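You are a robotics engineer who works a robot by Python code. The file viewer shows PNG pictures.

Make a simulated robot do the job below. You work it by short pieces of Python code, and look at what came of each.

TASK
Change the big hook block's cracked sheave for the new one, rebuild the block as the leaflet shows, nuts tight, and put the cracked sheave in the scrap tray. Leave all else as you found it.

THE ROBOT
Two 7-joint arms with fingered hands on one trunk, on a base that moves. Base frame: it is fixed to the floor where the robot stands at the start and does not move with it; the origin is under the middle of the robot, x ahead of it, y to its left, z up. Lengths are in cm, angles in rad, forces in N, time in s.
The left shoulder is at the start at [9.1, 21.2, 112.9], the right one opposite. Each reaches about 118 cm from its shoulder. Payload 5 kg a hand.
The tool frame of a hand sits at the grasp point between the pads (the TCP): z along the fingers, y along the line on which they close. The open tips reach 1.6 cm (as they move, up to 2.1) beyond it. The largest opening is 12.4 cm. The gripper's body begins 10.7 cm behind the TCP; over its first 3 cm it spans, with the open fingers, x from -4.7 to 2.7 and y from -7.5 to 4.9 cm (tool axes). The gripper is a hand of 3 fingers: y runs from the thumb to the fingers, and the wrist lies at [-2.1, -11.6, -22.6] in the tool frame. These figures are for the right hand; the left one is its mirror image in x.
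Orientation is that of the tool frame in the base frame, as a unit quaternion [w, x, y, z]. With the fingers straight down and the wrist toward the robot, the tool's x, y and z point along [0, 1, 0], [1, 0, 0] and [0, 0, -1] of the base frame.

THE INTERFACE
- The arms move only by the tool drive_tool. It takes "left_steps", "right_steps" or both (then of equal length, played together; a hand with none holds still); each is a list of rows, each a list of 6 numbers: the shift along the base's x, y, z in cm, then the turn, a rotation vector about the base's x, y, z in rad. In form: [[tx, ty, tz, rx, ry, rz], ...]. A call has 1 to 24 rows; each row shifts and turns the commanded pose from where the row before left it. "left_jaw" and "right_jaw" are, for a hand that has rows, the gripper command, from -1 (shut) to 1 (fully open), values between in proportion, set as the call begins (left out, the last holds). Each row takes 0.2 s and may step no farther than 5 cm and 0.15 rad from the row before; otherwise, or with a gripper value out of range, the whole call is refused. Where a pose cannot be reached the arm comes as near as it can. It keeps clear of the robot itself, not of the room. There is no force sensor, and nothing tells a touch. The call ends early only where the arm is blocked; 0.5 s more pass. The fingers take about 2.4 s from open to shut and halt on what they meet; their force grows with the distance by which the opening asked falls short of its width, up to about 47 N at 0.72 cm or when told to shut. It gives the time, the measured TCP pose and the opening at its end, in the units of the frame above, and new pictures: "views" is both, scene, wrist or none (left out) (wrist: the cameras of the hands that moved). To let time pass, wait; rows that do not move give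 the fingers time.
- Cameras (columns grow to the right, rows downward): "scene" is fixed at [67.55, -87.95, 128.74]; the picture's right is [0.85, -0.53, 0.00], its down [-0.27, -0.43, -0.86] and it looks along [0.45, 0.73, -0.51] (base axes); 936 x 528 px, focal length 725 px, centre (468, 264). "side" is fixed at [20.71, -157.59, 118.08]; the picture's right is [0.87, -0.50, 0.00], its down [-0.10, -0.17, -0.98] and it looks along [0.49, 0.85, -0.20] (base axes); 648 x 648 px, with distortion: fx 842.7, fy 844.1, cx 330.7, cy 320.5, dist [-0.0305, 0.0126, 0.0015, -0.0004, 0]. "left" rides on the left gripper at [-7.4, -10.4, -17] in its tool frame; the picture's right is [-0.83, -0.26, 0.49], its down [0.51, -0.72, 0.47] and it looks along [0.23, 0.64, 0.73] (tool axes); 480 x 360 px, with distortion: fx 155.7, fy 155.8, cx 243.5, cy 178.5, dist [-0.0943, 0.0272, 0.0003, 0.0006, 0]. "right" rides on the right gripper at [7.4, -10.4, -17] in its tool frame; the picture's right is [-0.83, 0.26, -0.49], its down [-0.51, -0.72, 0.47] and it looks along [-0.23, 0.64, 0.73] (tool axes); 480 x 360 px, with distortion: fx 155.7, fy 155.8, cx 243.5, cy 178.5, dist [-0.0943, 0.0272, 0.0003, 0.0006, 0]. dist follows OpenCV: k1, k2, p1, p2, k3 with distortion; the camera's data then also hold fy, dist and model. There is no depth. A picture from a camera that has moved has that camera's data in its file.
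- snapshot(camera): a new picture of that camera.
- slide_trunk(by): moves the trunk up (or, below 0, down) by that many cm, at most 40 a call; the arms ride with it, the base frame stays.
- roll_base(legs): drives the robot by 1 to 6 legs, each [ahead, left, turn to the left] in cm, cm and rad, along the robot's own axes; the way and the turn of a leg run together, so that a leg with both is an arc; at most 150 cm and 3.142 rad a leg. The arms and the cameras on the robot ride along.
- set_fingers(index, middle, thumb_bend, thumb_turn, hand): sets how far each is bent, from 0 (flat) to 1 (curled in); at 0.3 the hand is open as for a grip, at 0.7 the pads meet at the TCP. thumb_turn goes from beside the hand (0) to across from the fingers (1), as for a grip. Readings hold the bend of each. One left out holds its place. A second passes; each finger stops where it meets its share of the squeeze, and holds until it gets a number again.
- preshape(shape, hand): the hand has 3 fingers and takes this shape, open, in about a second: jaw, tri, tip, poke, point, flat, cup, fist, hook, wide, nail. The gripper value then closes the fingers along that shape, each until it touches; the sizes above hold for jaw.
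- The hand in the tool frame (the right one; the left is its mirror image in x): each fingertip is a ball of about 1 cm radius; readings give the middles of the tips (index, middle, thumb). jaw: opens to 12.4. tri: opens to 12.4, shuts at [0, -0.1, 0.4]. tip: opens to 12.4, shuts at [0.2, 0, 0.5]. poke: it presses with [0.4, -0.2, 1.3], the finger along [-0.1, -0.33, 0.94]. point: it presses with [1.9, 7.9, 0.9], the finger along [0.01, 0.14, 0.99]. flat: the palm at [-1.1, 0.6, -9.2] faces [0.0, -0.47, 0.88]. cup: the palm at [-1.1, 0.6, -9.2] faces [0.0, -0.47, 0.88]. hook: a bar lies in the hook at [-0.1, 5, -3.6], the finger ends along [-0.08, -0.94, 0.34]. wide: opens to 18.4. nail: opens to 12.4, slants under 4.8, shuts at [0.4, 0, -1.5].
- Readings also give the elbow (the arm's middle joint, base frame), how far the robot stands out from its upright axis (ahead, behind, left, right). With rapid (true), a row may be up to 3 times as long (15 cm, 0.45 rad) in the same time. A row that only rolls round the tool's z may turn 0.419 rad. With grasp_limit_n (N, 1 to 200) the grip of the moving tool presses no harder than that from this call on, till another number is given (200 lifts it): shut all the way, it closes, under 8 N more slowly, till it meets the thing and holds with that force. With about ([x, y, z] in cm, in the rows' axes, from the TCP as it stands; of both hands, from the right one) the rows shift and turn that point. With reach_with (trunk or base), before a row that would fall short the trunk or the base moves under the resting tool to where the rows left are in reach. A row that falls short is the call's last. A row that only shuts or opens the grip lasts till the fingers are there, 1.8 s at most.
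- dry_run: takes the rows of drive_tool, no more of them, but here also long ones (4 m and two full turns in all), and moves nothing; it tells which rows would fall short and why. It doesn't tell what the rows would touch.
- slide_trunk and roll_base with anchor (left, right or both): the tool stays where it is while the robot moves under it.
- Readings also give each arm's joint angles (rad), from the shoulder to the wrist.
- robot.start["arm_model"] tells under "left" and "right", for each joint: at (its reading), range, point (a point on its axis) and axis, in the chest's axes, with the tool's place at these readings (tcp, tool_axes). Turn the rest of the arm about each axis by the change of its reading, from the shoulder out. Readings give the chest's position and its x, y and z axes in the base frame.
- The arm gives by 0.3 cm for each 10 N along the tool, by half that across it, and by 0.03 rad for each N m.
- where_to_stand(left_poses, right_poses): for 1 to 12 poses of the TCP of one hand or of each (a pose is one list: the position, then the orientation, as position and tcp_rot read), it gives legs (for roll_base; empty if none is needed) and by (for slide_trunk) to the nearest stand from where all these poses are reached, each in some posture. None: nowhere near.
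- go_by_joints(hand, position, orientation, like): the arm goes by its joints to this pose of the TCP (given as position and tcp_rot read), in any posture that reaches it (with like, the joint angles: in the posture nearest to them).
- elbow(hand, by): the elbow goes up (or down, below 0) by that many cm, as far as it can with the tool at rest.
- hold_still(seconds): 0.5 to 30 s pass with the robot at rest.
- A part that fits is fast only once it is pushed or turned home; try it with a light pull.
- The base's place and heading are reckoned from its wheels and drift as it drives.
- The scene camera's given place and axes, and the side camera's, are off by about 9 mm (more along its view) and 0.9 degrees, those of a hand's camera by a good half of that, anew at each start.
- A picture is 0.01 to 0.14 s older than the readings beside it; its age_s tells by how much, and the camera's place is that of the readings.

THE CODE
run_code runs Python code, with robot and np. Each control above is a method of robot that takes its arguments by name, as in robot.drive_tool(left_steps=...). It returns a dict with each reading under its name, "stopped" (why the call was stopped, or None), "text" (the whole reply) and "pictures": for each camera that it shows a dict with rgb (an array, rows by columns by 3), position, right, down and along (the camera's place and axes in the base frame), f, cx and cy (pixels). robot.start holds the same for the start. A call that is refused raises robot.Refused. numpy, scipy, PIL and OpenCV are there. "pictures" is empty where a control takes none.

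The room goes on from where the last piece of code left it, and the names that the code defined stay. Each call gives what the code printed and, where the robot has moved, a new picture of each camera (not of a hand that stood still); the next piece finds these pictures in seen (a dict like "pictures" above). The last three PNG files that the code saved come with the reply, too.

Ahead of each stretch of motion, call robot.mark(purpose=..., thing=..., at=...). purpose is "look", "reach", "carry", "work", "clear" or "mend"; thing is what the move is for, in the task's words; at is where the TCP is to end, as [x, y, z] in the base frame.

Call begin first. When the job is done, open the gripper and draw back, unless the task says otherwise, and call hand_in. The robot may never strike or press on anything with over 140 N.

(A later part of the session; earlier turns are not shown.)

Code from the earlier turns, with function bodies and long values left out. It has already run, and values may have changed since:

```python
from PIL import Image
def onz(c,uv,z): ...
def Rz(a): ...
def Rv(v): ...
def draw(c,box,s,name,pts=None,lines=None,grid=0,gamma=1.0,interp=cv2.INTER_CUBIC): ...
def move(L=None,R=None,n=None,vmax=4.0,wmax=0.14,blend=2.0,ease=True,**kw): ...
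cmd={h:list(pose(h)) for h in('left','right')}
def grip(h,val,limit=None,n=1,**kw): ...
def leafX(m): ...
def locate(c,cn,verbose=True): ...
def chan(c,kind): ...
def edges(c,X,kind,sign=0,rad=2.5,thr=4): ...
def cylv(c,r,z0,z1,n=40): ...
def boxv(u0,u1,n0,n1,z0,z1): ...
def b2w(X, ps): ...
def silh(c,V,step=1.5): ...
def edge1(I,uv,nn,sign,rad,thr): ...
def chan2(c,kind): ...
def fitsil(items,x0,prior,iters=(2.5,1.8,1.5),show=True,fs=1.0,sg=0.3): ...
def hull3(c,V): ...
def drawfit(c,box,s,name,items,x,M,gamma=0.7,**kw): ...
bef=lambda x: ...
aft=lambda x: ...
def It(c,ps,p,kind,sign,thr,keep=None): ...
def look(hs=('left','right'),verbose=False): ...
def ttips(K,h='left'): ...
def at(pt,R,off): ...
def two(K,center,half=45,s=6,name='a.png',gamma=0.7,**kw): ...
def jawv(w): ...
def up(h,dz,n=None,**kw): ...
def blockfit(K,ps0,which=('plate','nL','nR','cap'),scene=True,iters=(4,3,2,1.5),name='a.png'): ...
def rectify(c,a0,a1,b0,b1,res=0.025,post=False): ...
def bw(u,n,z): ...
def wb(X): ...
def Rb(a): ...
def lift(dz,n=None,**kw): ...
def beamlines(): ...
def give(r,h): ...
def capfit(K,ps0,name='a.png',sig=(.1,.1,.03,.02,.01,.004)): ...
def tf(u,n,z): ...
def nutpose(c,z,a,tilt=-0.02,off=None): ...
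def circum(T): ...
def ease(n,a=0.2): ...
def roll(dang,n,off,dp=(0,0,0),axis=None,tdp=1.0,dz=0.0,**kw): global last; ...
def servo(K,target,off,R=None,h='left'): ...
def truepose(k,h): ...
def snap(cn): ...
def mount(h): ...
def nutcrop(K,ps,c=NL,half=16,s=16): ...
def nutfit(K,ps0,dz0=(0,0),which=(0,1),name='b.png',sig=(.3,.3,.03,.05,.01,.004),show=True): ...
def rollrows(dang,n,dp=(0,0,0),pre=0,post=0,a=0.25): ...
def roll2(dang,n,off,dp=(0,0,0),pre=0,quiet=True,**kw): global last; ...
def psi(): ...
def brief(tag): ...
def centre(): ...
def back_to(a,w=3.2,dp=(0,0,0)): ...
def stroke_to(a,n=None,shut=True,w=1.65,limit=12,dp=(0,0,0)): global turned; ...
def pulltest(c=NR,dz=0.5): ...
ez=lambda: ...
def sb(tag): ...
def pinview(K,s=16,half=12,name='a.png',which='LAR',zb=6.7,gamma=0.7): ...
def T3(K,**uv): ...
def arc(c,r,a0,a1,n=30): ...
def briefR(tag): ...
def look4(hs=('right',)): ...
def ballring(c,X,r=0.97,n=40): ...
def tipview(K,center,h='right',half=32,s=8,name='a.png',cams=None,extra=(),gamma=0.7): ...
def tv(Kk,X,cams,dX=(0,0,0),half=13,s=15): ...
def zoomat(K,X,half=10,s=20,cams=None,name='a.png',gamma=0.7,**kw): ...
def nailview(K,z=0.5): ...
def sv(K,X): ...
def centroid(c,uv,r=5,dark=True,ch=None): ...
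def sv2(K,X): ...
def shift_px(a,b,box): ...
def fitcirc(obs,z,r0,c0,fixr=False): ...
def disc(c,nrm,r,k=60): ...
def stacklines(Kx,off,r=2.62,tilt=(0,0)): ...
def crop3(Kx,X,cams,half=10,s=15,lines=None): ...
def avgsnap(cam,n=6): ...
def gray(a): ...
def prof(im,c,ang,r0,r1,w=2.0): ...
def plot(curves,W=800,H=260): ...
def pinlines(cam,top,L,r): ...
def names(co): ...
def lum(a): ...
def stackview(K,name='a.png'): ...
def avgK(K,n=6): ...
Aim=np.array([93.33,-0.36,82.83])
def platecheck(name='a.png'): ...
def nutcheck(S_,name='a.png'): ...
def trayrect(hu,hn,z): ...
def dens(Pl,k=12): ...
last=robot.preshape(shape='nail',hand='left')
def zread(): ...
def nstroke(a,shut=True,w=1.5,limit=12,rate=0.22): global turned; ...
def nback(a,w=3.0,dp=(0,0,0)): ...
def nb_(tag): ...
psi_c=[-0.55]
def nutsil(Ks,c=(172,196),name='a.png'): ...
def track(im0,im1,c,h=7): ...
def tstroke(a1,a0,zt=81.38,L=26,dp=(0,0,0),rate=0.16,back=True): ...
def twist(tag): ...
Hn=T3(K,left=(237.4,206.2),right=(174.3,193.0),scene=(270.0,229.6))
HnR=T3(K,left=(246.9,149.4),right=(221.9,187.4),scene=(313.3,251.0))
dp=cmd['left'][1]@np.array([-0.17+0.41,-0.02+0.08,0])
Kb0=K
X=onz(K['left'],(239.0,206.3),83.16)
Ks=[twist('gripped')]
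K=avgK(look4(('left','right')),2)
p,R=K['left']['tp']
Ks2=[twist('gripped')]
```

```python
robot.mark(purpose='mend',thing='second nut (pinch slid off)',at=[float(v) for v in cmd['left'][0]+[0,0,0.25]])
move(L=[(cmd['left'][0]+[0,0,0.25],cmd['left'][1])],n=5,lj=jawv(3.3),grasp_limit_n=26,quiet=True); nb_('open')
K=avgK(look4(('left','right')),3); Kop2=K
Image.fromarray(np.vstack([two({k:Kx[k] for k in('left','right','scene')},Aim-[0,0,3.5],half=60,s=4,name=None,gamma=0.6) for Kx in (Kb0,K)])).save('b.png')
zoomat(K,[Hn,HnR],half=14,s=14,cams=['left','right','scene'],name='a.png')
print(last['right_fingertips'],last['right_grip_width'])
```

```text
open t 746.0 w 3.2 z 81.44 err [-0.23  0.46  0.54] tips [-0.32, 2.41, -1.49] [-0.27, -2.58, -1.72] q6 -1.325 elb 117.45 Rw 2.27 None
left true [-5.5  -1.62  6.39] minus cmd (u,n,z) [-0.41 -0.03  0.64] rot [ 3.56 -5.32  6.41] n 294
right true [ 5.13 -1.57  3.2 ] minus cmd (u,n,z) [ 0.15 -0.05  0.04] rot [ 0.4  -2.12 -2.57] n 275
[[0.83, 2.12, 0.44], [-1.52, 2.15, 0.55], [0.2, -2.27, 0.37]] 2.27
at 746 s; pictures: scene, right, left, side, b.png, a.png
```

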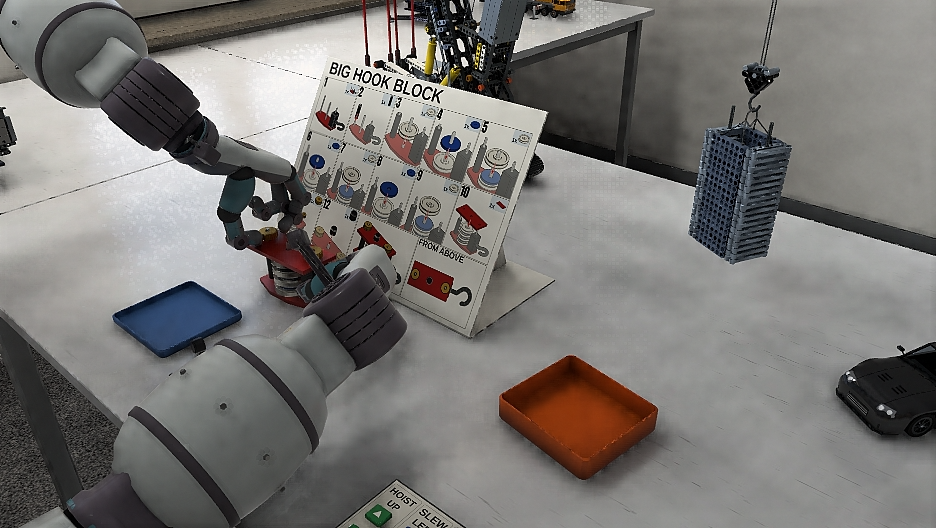

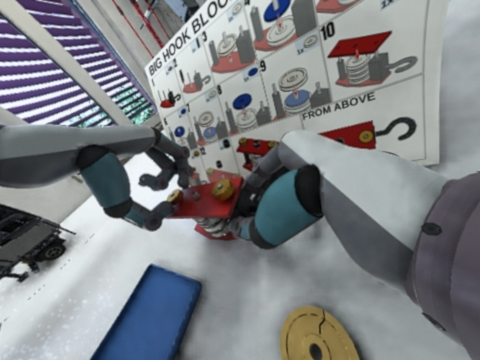

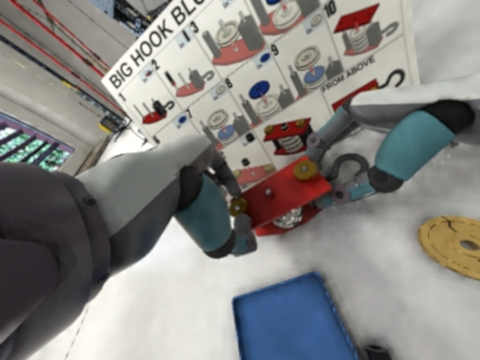

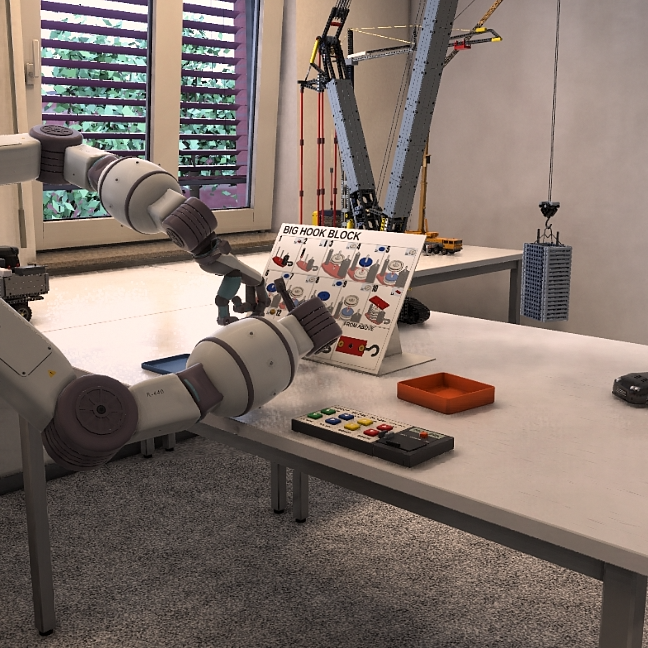

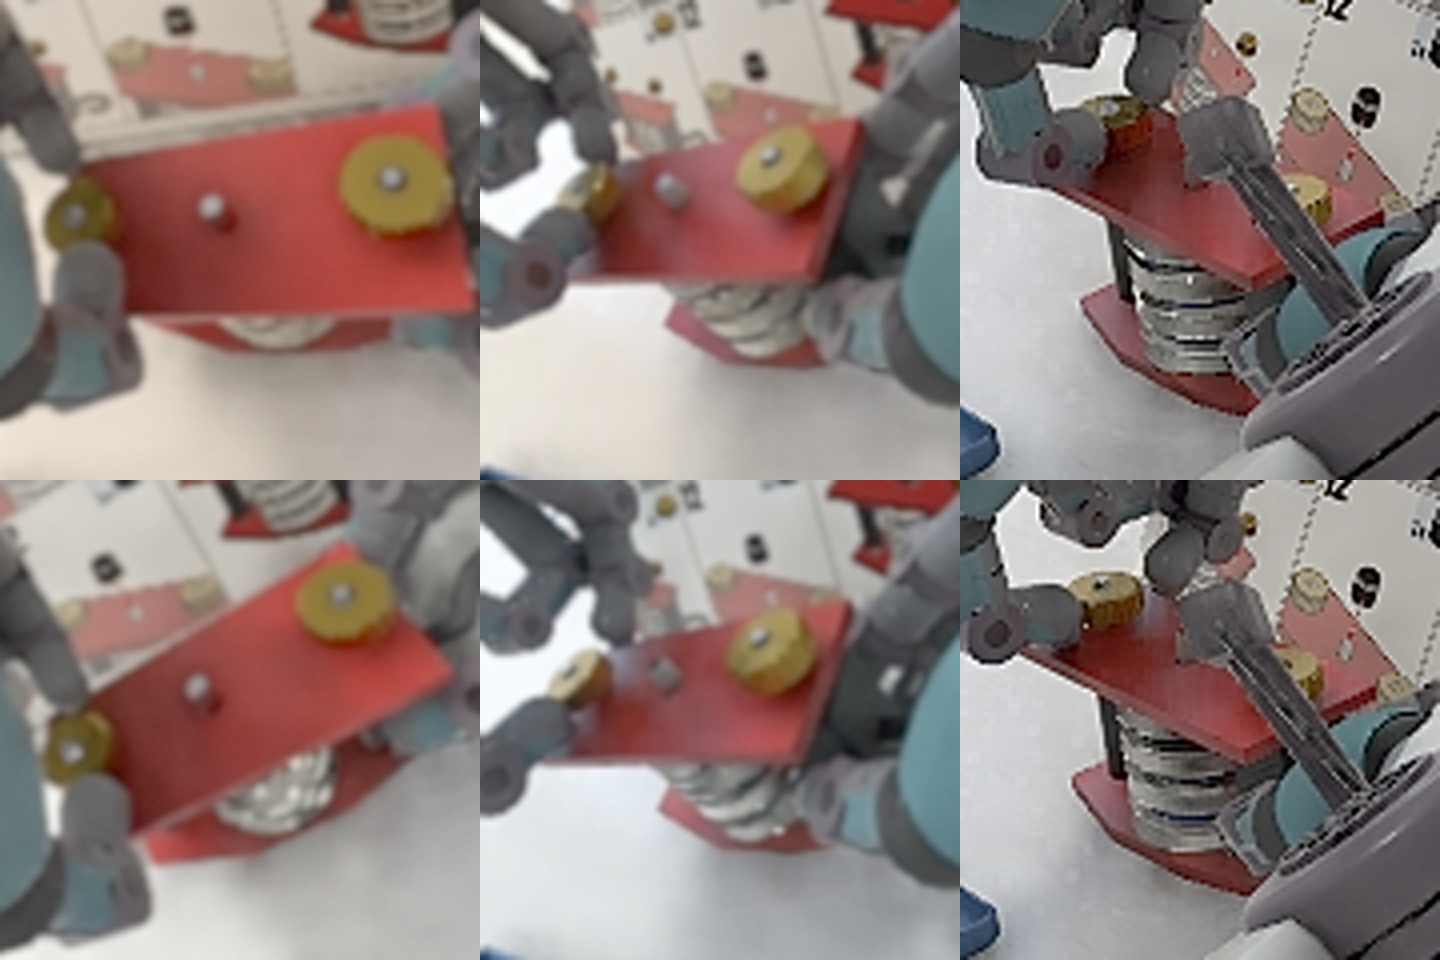

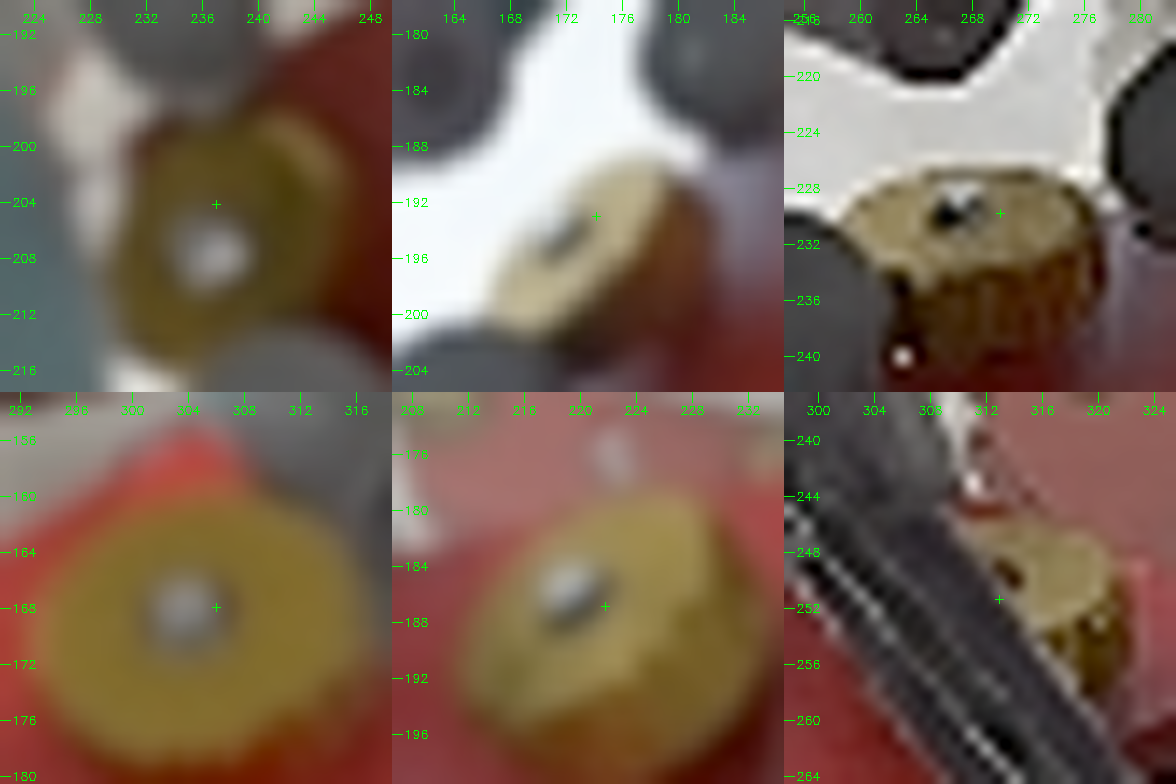

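```python
Hn=T3(K,left=(236.2,207.0),right=(171.9,194.5),scene=(267.0,229.6)); p,R=K['left']['tp']; t_=R.T@(Hn-p); print('tool',t_)
X=onz(K['left'],(236.2,207.0),83.14); t_=R.T@(X-p); print(t_)
robot.mark(purpose='work',thing='second nut (tighten)',at=[float(v) for v in cmd['left'][0]])
NOc=np.array([-0.52,-0.1,-1.5])
dp=cmd['left'][1]@np.array([t_[0]-NOc[0],t_[1]-NOc[1],0]); dp[2]=0.05
c1=cmd['left'][0]+cmd['left'][1]@NOc+dp; R1=Rz(0.4-psi_c[0])@cmd['left'][1]; psi_c[0]=0.4
move(L=[(c1-R1@NOc,R1)],n=5,lj=jawv(3.0),quiet=True); nb_('back')
K=avgK(look4(('left','right')),3)
p,R=K['left']['tp']; print('nut in tool',R.T@(X-p))
zoomat(K,[X],half=14,s=16,cams=['left','right','scene'],name='a.png')
```

```text
[91.71  4.22 83.24] blk [-5.2  -0.83  8.08] [[-0.1, -0.2], [-0.1, 0.1], [0.0, 0.2]]
tool [-0.19 -0.3  -1.71]
[-0.15 -0.27 -1.6 ]
back t 747.4 w 3.06 z 81.38 err [0.01 0.38 0.43] tips [-0.35, 2.49, -1.58] [-0.35, -2.57, -1.68] q6 -1.543 elb 116.89 Rw 2.2 None
left true [-5.77 -1.88  6.4 ] minus cmd (u,n,z) [-0.31  0.07  0.59] rot [-0.26 -2.6   7.66] n 256
right true [ 5.14 -1.58  3.19] minus cmd (u,n,z) [ 0.16 -0.06  0.03] rot [ 0.73 -2.73 -1.78] n 278
nut in tool [-0.39 -0.16 -1.6 ]
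at 747 s; pictures: scene, left, side, a.png
```

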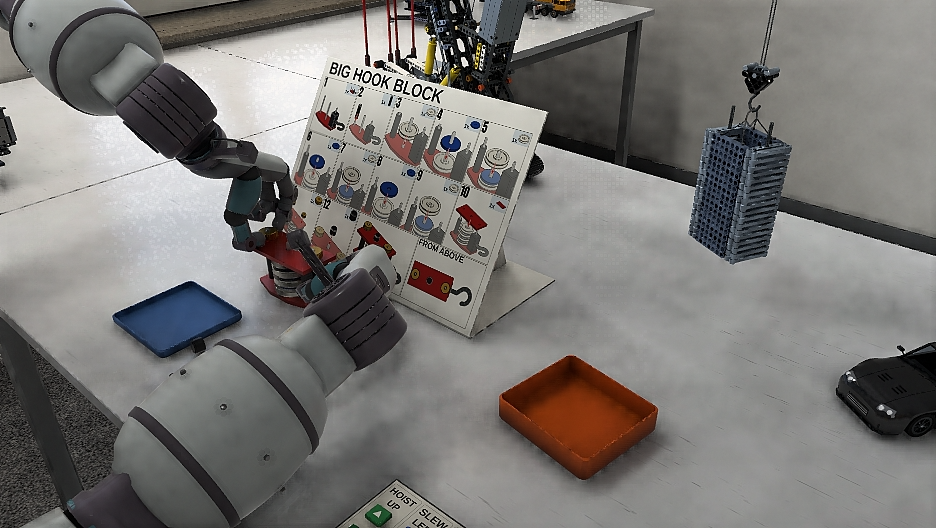

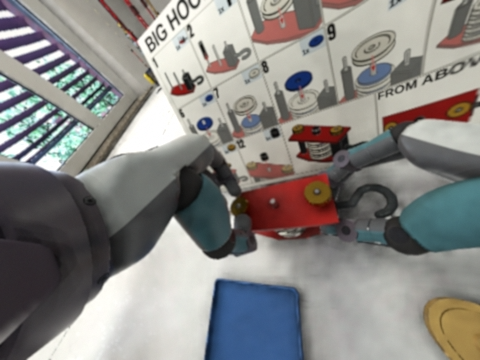

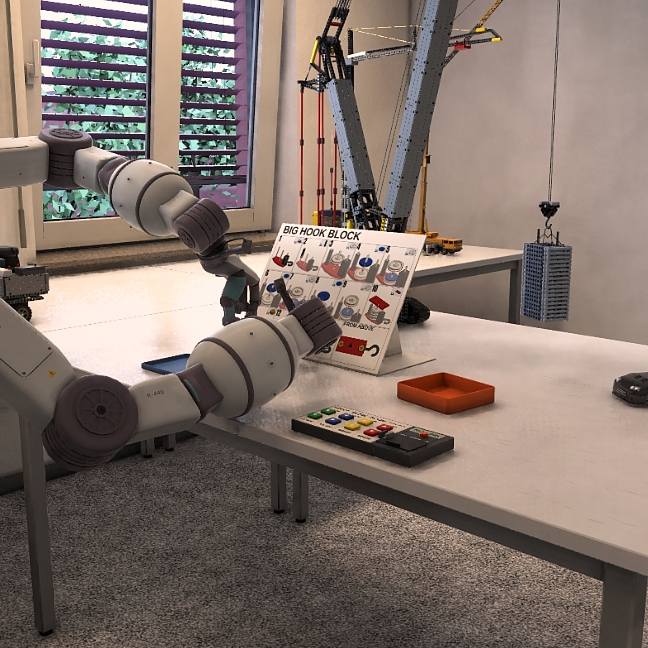

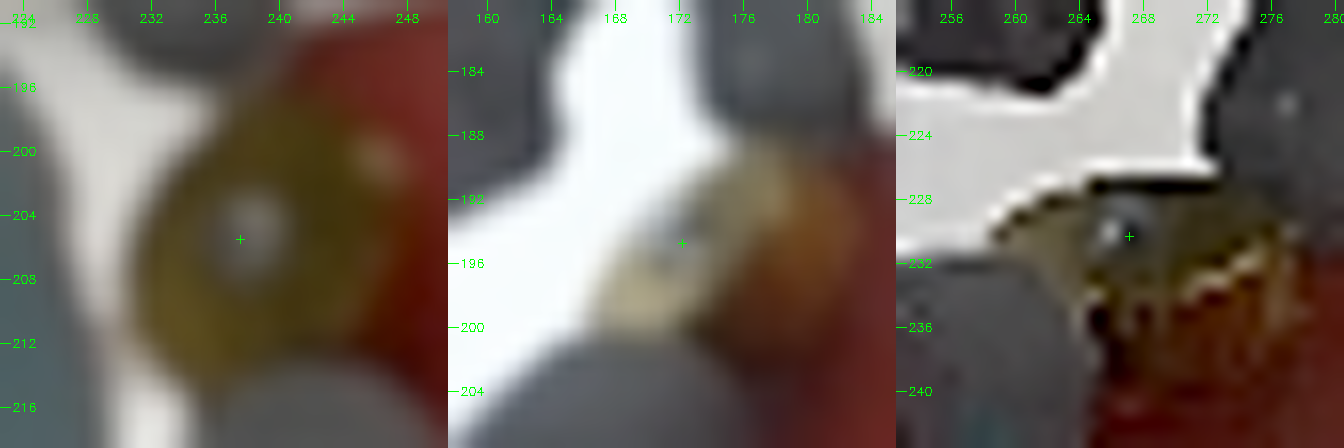

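```python
move(L=[(cmd['left'][0]+cmd['left'][1]@np.array([0.13,0,0])+[0,0,0.06],cmd['left'][1])],n=2,quiet=True)
grip('left',jawv(1.5),limit=24,quiet=True)
if last['left_grip_width']>2.15: grip('left',jawv(1.5),limit=24,quiet=True)
Ks3=[twist('gripped')]
for a in (0.0,-0.4):
    if not 1.65<last['left_grip_width']<2.4: break
    r=nstroke(a,shut=False,rate=0.11); Ks3.append(twist('turned'))
    if r['stopped']: break
Image.fromarray(np.vstack([np.hstack([draw(Kx['left'],(220,187,256,223),13,None,gamma=0.6,grid=4),two({k:Kx[k] for k in('right','scene')},X-[0,0,0.4],half=18,s=13,name=None,gamma=0.6)]) for Kx in Ks3])).save('a.png')
```

```text
gripped turns -4.48 w 1.97 z 81.47 tips [-0.58, 1.91, -1.47] [-0.33, -2.08, -1.66] | Lrot [ 1. -4.  8.] Rrot [ 1.3 -2.8 -1.7] Rpos [ 0.14 -0.07  0.05] | base corner [-0.62 -1.75] plate corner [5. 0.] None
turned turns -4.54 w 1.72 z 81.47 tips [-0.66, 1.49, -1.67] [-0.06, -1.78, -1.9] | Lrot [ 8. -5. 10.] Rrot [ 0.3 -4.  -5.1] Rpos [ 0.49 -0.06  0.04] | base corner [-0.12 -2.25] plate corner [ 1.  -2.5] None
turned turns -4.61 w 1.6 z 81.7 tips [-0.51, 1.74, -1.41] [-0.18, -2.06, -1.61] | Lrot [ 6. -7.  6.] Rrot [ 0.2 -4.6 -0.3] Rpos [ 0.38 -0.08  0.02] | base corner [-0.62  0.12] plate corner [-0.25  0.12] None
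at 752 s; pictures: scene, left, side, a.png
```

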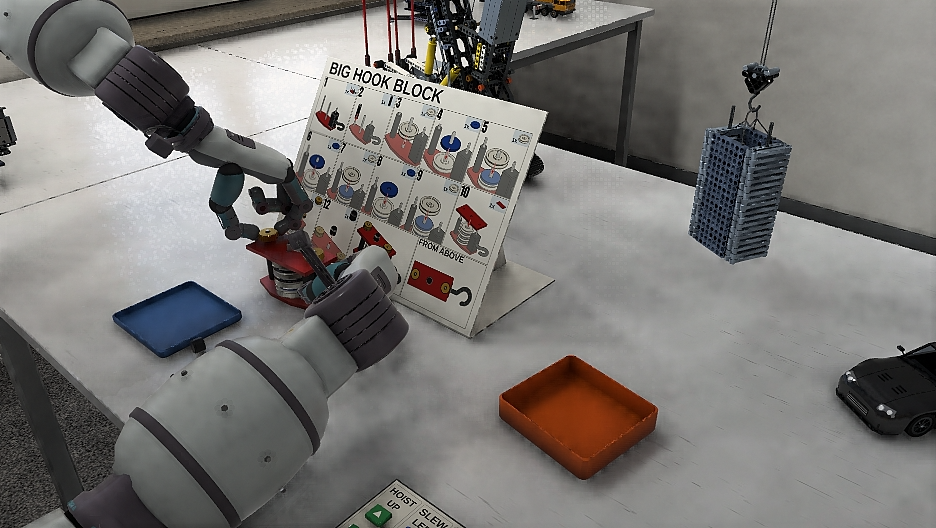

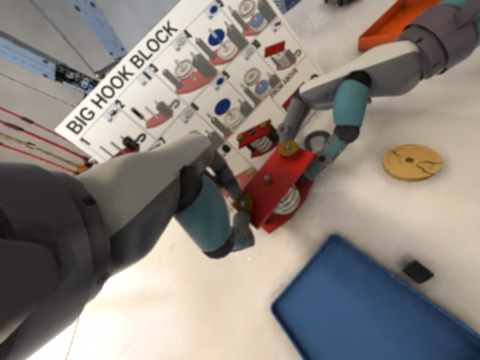

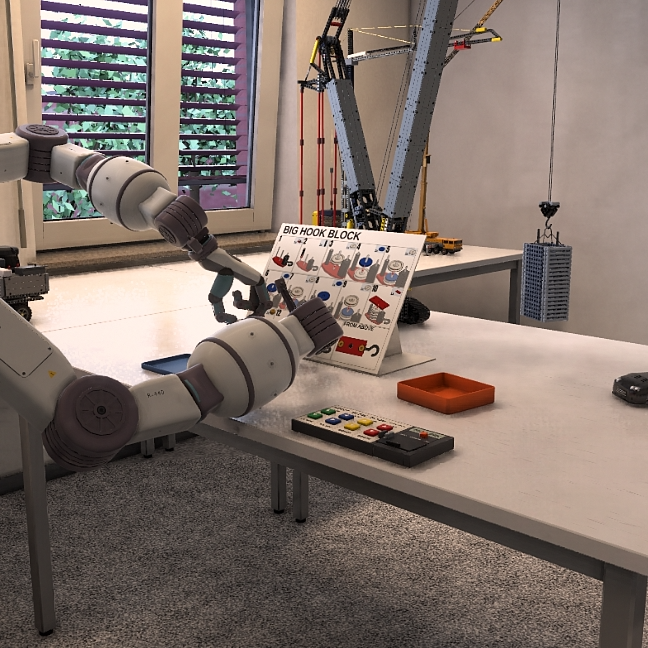

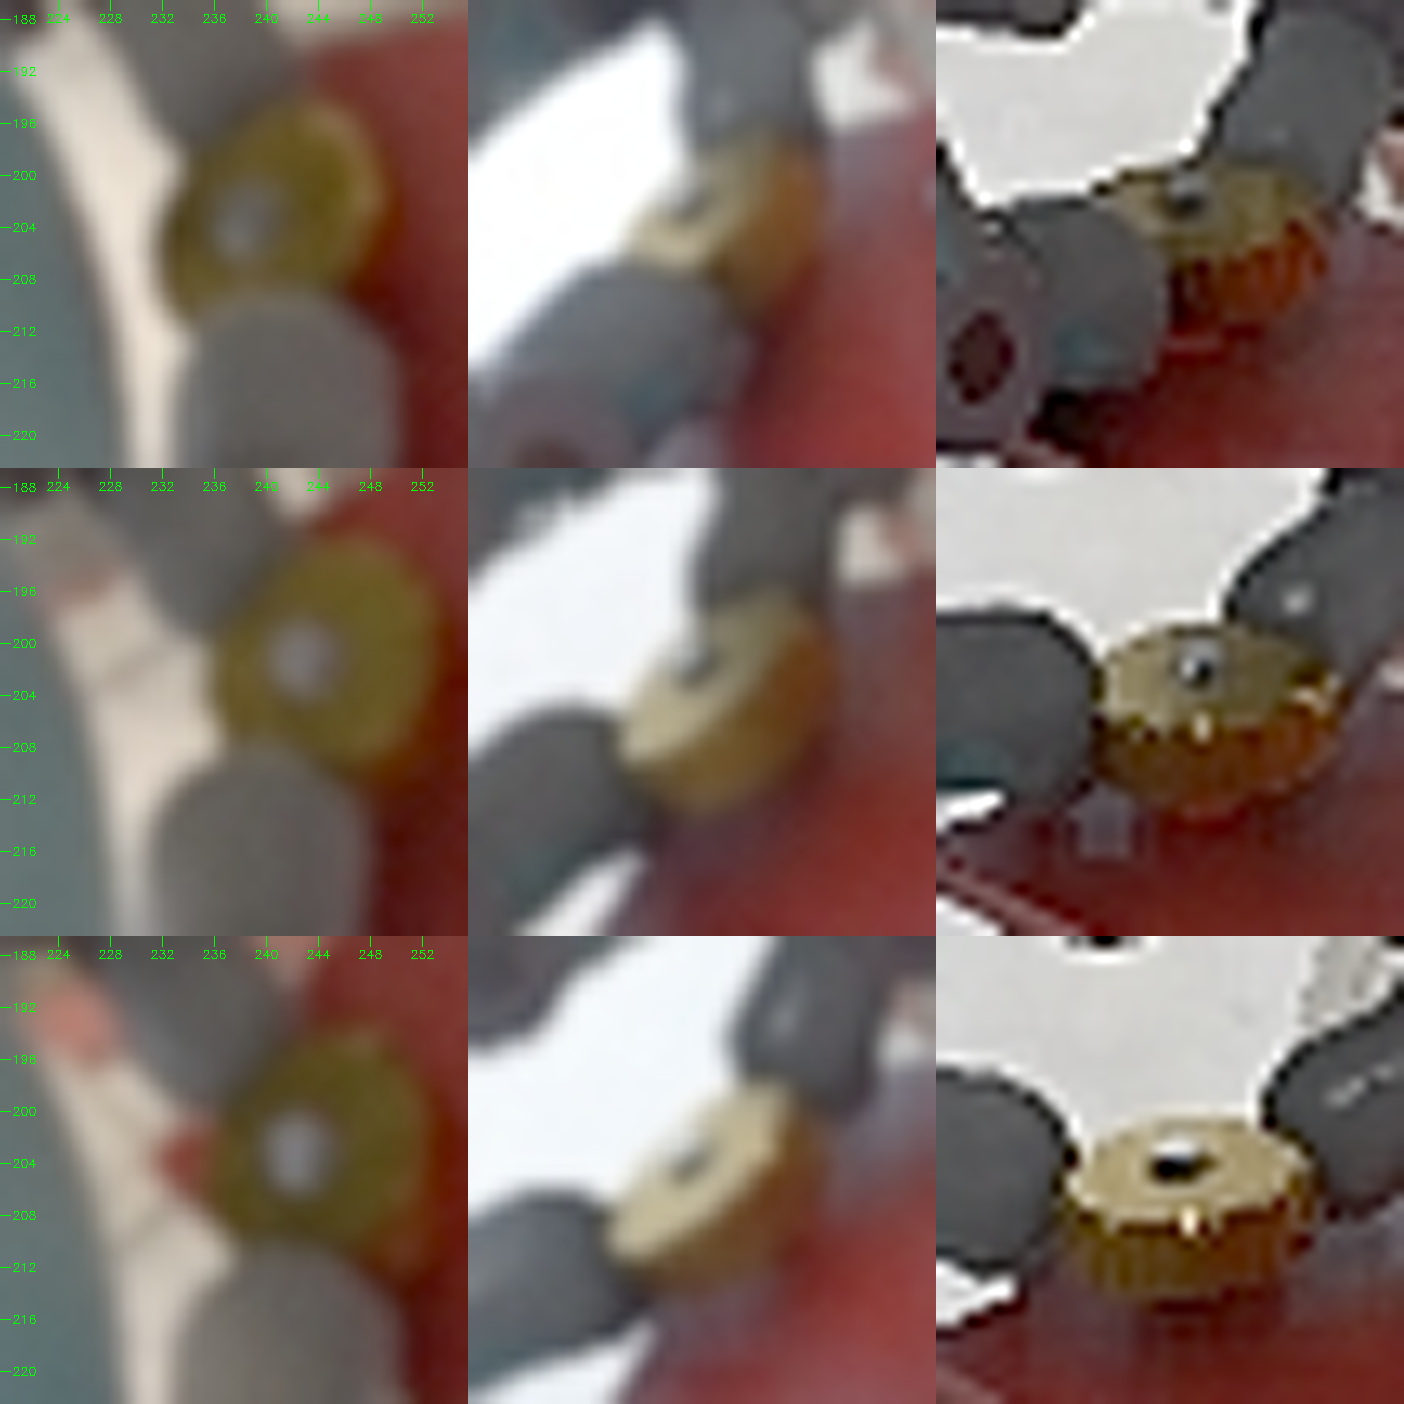

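```python
robot.mark(purpose='clear',thing='second nut',at=[float(v) for v in cmd['left'][0]+[0,0,2.6]])
grip('left',jawv(3.3),quiet=True); nb_('open')
K=avgK(look4(('left','right')),2)
XR=onz(Kop2['left'],(303.9,168.6),83.2); print(XR,onz(Kop2['right'],(219.3,186.0),83.2))
R1=Rb(0.45)@Rv([-0.015,0,0]); psi_c=[0.45]; turned=0
NOc=np.array([-0.45,-0.12,-1.5])
w=servo(K,XR,np.array([-0.45,-0.12,-1.62]),R1); tgR=w[0]
robot.mark(purpose='reach',thing='first nut',at=[float(v) for v in tgR])
p0,R_=cmd['left']
move(L=[(p0+[0,0,2.9],R_),(tgR+[0,0,3.0],R1),(tgR+[0,0,1.7],R1)],n=13,blend=1.2,quiet=True); nb_('over')
K=avgK(look4(('left','right')),3)
p,R=K['left']['tp']; print('nut in tool',R.T@(XR-p))
zoomat(K,[XR,X],half=14,s=14,cams=['left','right','scene'],name='a.png')
```

```text
open t 754.0 w 3.49 z 81.73 err [-0.21  0.47  0.71] tips [-0.42, 2.71, -1.37] [-0.22, -2.75, -1.59] q6 -1.014 elb 117.69 Rw 2.36 None
left true [-5.94 -1.61  6.59] minus cmd (u,n,z) [-0.45 -0.02  0.73] rot [ 4.53 -5.05  8.68] n 230
right true [ 5.14 -1.61  3.25] minus cmd (u,n,z) [ 0.16 -0.09  0.09] rot [ 1.99 -4.48 -1.01] n 269
[94.87 -4.78 83.2 ] [94.94 -4.51 83.2 ]
over t 757.0 w 3.36 z 83.1 err [-0.08  0.41  0.54] tips [-0.42, 2.71, -1.37] [-0.22, -2.75, -1.59] q6 -1.585 elb 117.0 Rw 2.36 None
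left true [ 3.77 -1.7   8.02] minus cmd (u,n,z) [-0.44 -0.03  0.61] rot [-0.01 -0.22  5.66] n 301
right true [ 5.14 -1.58  3.23] minus cmd (u,n,z) [ 0.16 -0.06  0.07] rot [ 1.21 -4.92 -2.85] n 238
nut in tool [-0.46 -0.14 -0.03]
at 757 s; pictures: scene, left, side, a.png
```

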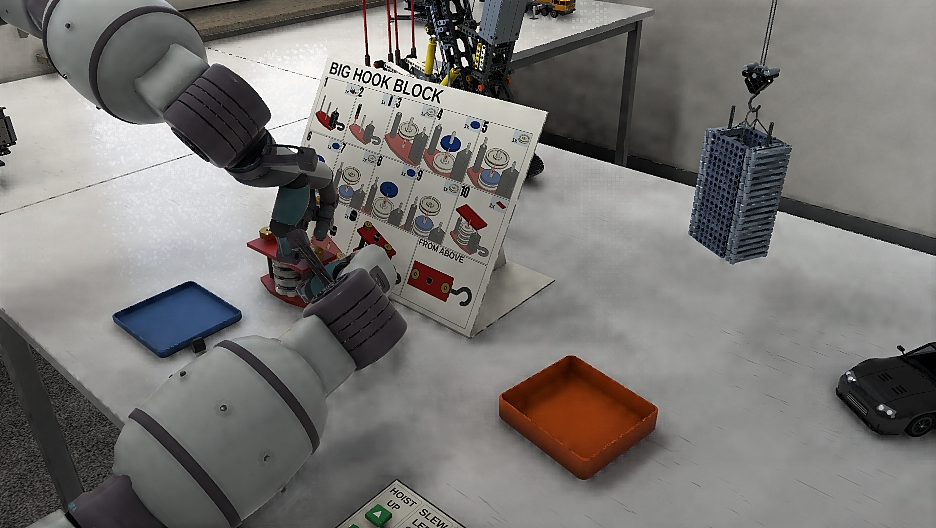

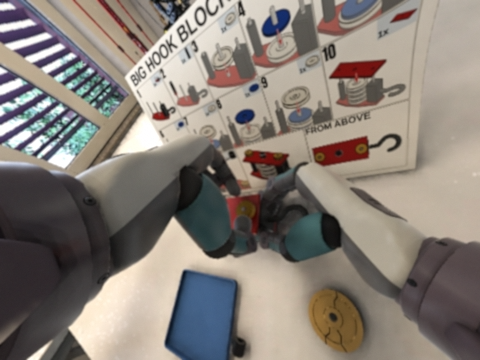

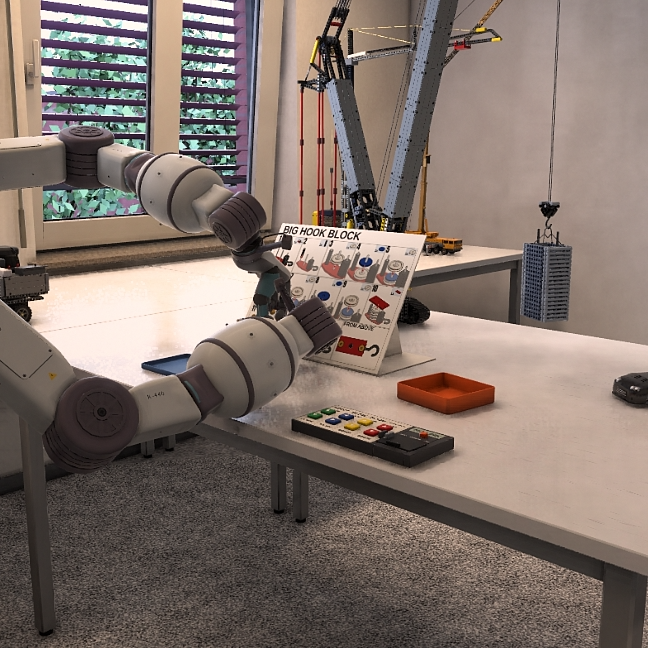

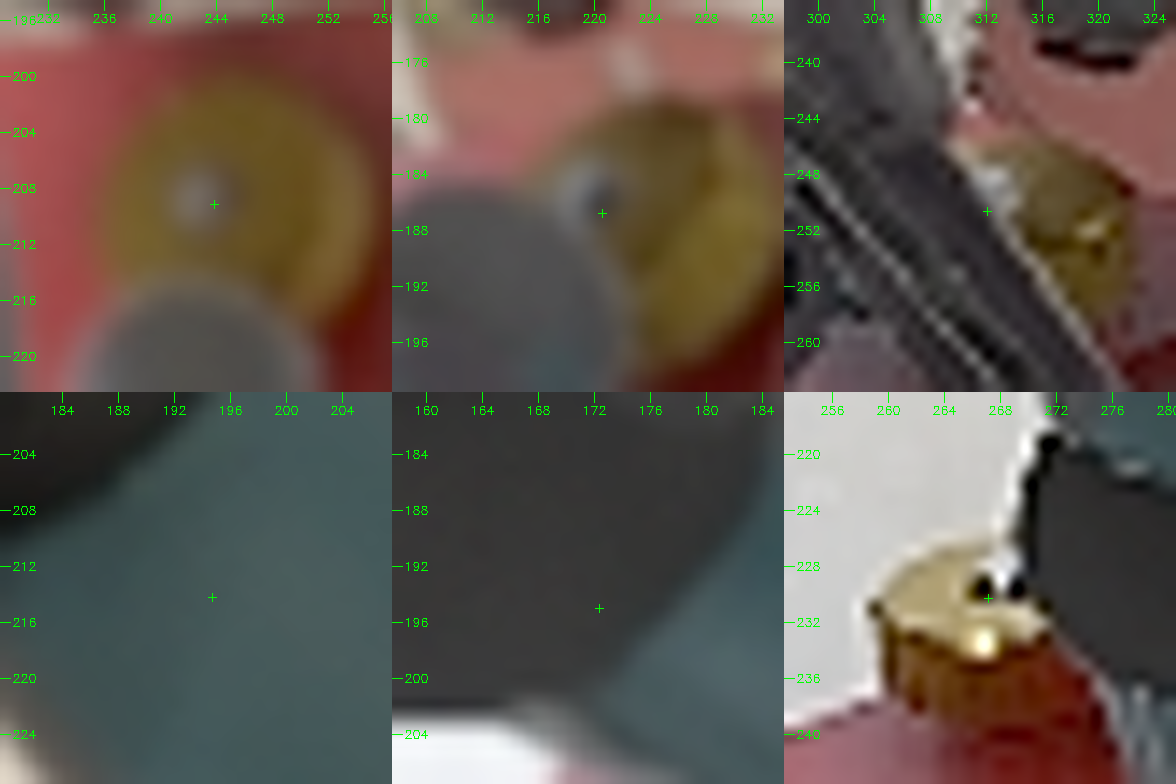

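```python
XR=T3(K,left=(243.2,208.6),right=(219.8,185.6),scene=(312.5,249.3)); print(R.T@(XR-p))
w=servo(K,XR,np.array([-0.43,-0.13,-1.66]),R1); print(w[0]-cmd['left'][0])
move(L=[(w[0]+[0,0,1.0],R1),w],n=5,blend=0.4,lj=jawv(3.0),quiet=True); nb_('down')
K=avgK(look4(('left','right')),2); KR0=K
p,R=K['left']['tp']; print('nut in tool',R.T@(XR-p))
def lcrop(Kx,X): return np.hstack([draw(Kx['left'],(220,187,256,223),12,None,gamma=0.6,grid=4),two({k:Kx[k] for k in('right','scene')},X-[0,0,0.4],half=18,s=12,name=None,gamma=0.6)])
Image.fromarray(lcrop(K,XR)).save('a.png')
```

```text
[94.9  -4.81 83.39] blk [ 4.36 -0.3   8.3 ] [[0.1, -0.2], [0.1, -0.1], [-0.3, 0.0]]
[-0.5  -0.13 -0.23]
[ 0.06 -0.02 -1.43]
down t 758.2 w 3.04 z 81.66 err [-0.09  0.48  0.53] tips [-0.43, 2.58, -1.3] [-0.32, -2.64, -1.71] q6 -1.576 elb 115.77 Rw 2.36 None
left true [ 3.78 -1.54  6.66] minus cmd (u,n,z) [-0.47  0.08  0.68] rot [ 0.65 -2.37  5.07] n 296
right true [ 5.14 -1.59  3.23] minus cmd (u,n,z) [ 0.16 -0.07  0.07] rot [ 1.31 -4.78 -3.01] n 239
nut in tool [-0.41 -0.25 -1.59]
at 758 s; pictures: scene, left, side, a.png
```

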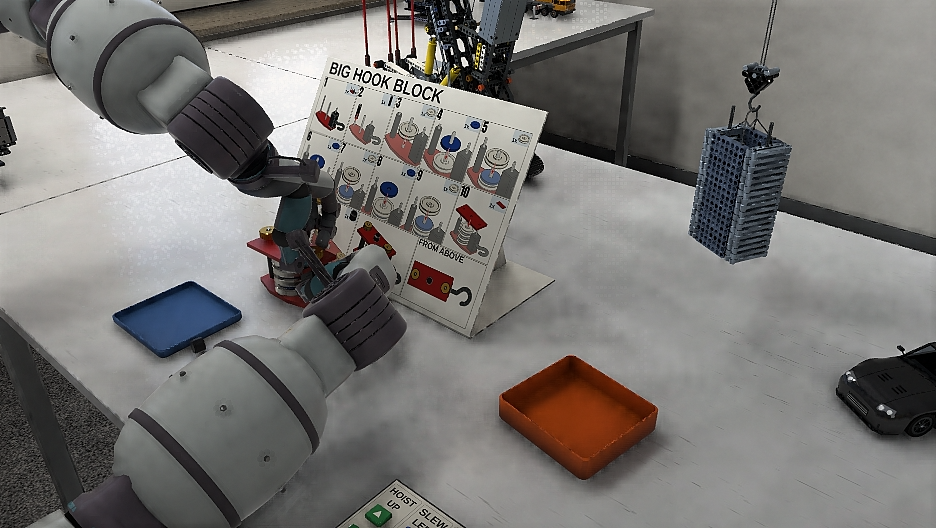

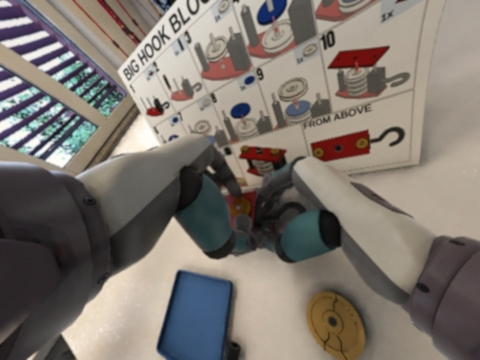

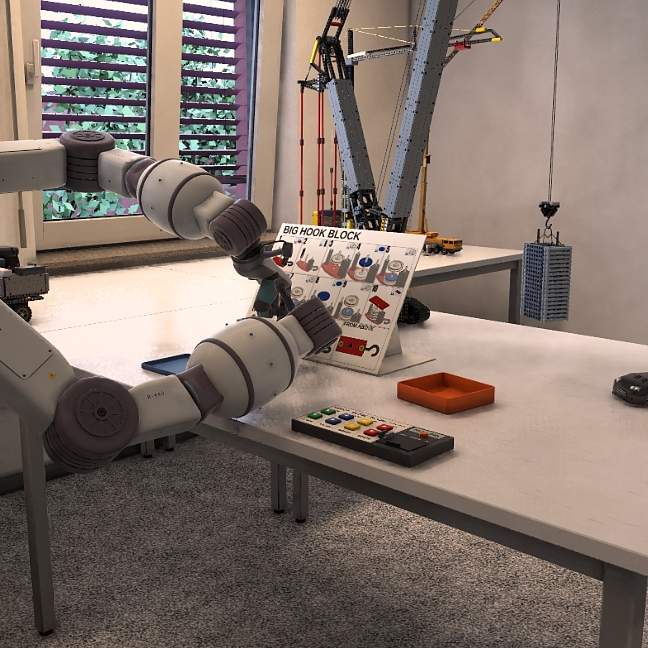

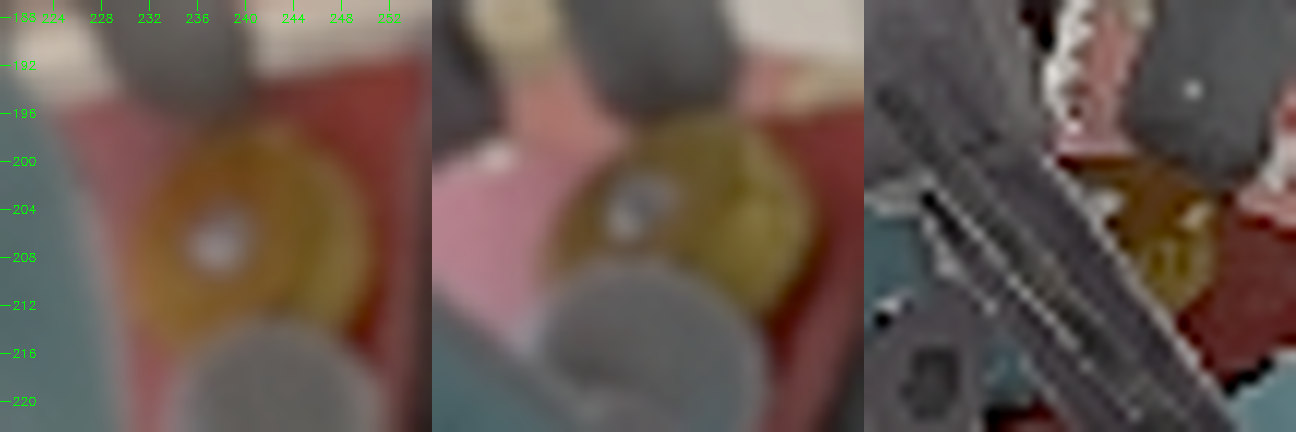

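```python
robot.mark(purpose='work',thing='first nut (tighten)',at=[float(v) for v in cmd['left'][0]])
NOc=np.array([-0.46,-0.1,-1.5])
move(L=[(cmd['left'][0]+R1@np.array([0.06,-0.1,0])+[0,0,-0.08],R1)],n=2,quiet=True)
grip('left',jawv(1.5),limit=20,quiet=True)
if last['left_grip_width']>2.15: grip('left',jawv(1.5),limit=20,quiet=True)
KL1=KR0
Ks=[twist('gripped')]
for a in (-0.1,-0.65):
    if not 1.68<last['left_grip_width']<2.4: break
    r=nstroke(a,shut=False,rate=0.13); Ks.append(twist('turned'))
    if r['stopped']: break
Image.fromarray(np.vstack([lcrop(Kx,XR) for Kx in Ks])).save('a.png')
```

```text
gripped turns 0.0 w 2.0 z 81.52 tips [-0.47, 1.79, -1.48] [-0.32, -2.1, -1.73] | Lrot [ 0. -2.  4.] Rrot [ 1.1 -4.2 -2.9] Rpos [ 0.16 -0.05  0.08] | base corner [0.   0.12] plate corner [-0.12  0.12] None
turned turns -0.09 w 1.94 z 81.53 tips [-0.47, 1.79, -1.48] [-0.32, -2.1, -1.73] | Lrot [ 5. -9.  5.] Rrot [ 1.1 -3.2 -3.8] Rpos [ 0.18 -0.08  0.06] | base corner [0.12 0.12] plate corner [-0.12  0.38] None
turned turns -0.18 w 1.94 z 81.64 tips [-0.47, 1.79, -1.48] [-0.39, -2.14, -1.68] | Lrot [  1. -12.   7.] Rrot [ 0.4 -1.3 -4.2] Rpos [ 0.14 -0.1  -0.01] | base corner [ 0.25 -0.38] plate corner [0.12 0.  ] None
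at 763 s; pictures: scene, left, side, a.png
```

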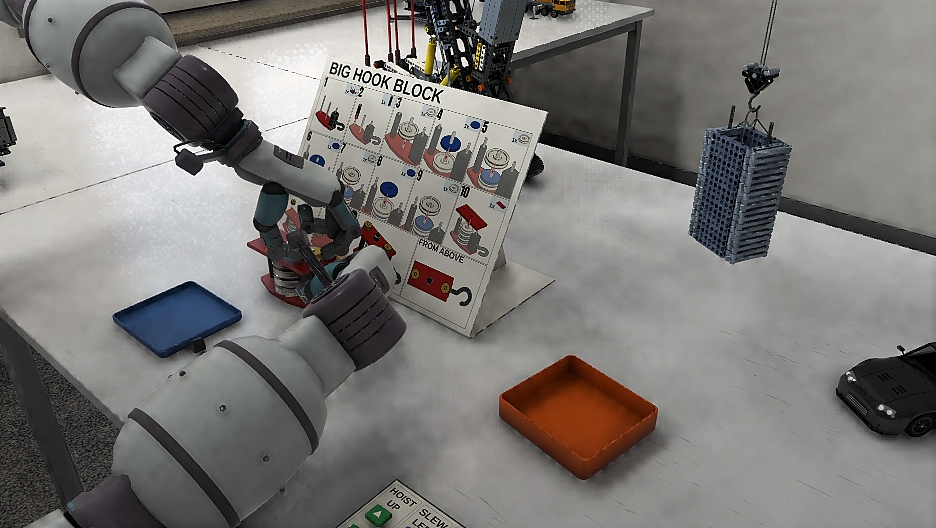

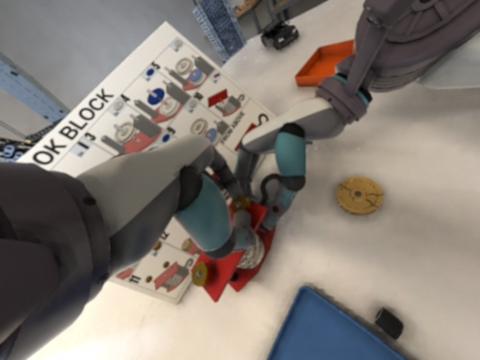

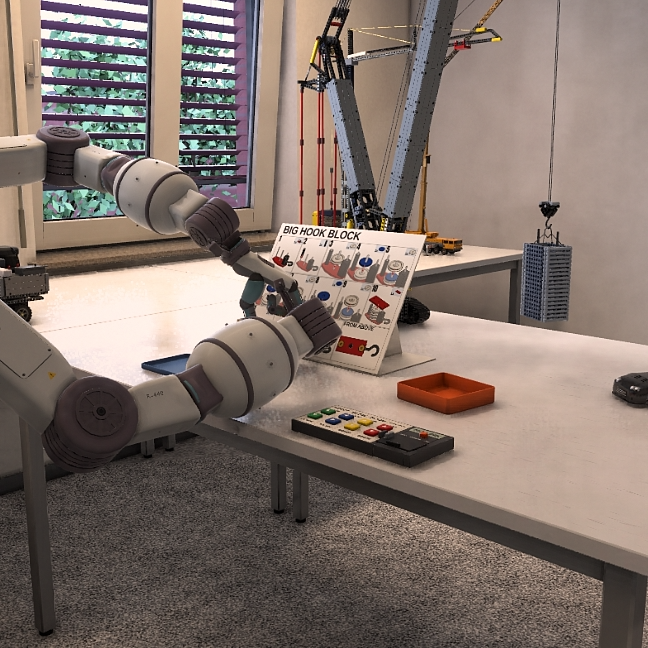

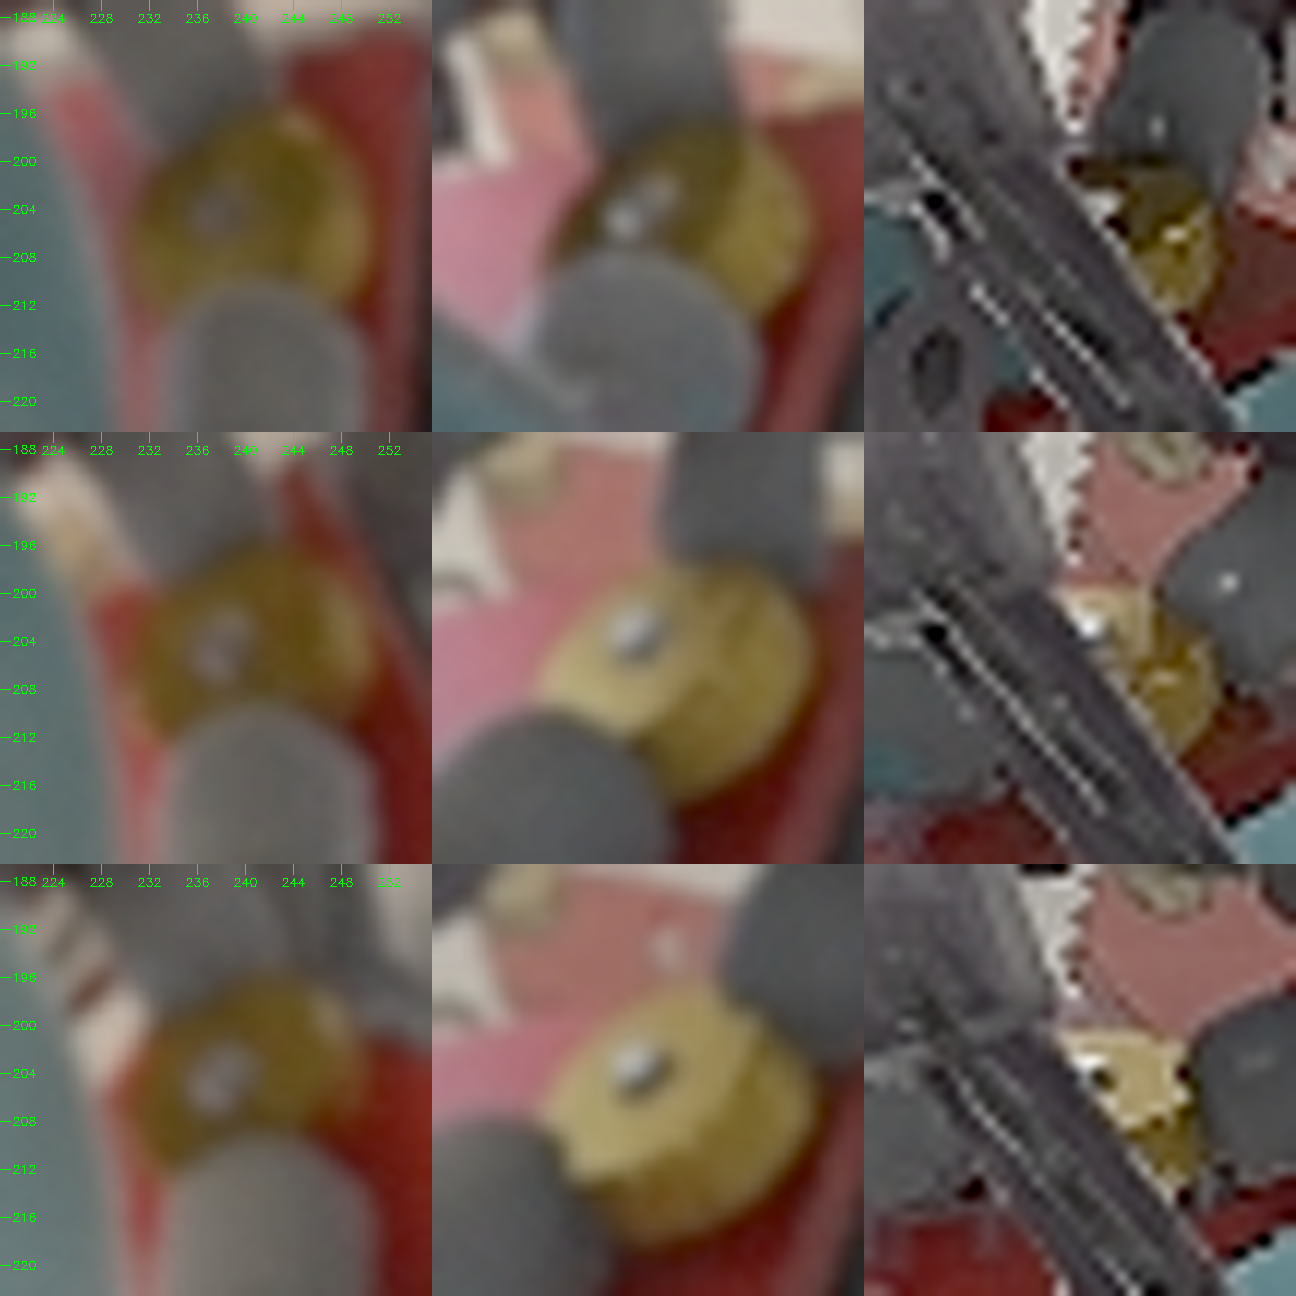

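```python
def loaded(K):
    sh=track(KL1['scene']['rgb'],K['scene']['rgb'],(262,280),5)[0]
    return last['left_fingertips'][2][0]<-0.45 or sh[0]>1.3 or not 1.72<last['left_grip_width']<2.3
Ks=[]; done=False
r=nstroke(-1.0,shut=False,rate=0.13); Ks.append(twist('turned')); done=loaded(Ks[-1])
k=0
while not done and k<3:
    k+=1
    r=nback(0.6,dp=(0,0,np.clip(81.55-zread(),-0.2,0.2) if abs(81.55-zread())>0.08 else 0))
    if r['stopped']: break
    grip('left',jawv(1.5),limit=20,quiet=True)
    if last['left_grip_width']>2.15: grip('left',jawv(1.5),limit=20,quiet=True)
    Ks.append(twist('gripped'))
    for a in (-0.2,-1.0):
        if not 1.68<last['left_grip_width']<2.4: done=True; break
        r=nstroke(a,shut=False,rate=0.16); Ks.append(twist('turned'))
        if r['stopped'] or loaded(Ks[-1]): done=True; break
Image.fromarray(np.vstack([lcrop(Kx,XR) for Kx in Ks[-3:]])).save('a.png'); print(psi_c)
```

```text
turned turns -0.23 w 1.89 z 81.59 tips [-0.47, 1.79, -1.48] [-0.39, -2.14, -1.68] | Lrot [  2. -11.   8.] Rrot [ 0.6 -2.7 -4.8] Rpos [ 0.18 -0.05  0.08] | base corner [ 0.88 -0.12] plate corner [0.88 0.  ] None
gripped turns -0.23 w 2.0 z 81.64 tips [-0.55, 1.88, -1.51] [-0.26, -2.09, -1.72] | Lrot [ 3. -5.  4.] Rrot [ 0.6 -2.4 -2.1] Rpos [ 0.14 -0.07  0.09] | base corner [-0.12  0.12] plate corner [-0.62  0.12] None
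turned turns -0.36 w 1.97 z 81.65 tips [-0.55, 1.88, -1.51] [-0.39, -2.07, -1.67] | Lrot [ 1. -7. 11.] Rrot [ 1.  -4.9 -6.5] Rpos [ 0.13 -0.04  0.05] | base corner [ 1.38 -1.75] plate corner [ 2.12 -2.12] None
[-0.2]
at 771 s; pictures: scene, left, side, a.png
```

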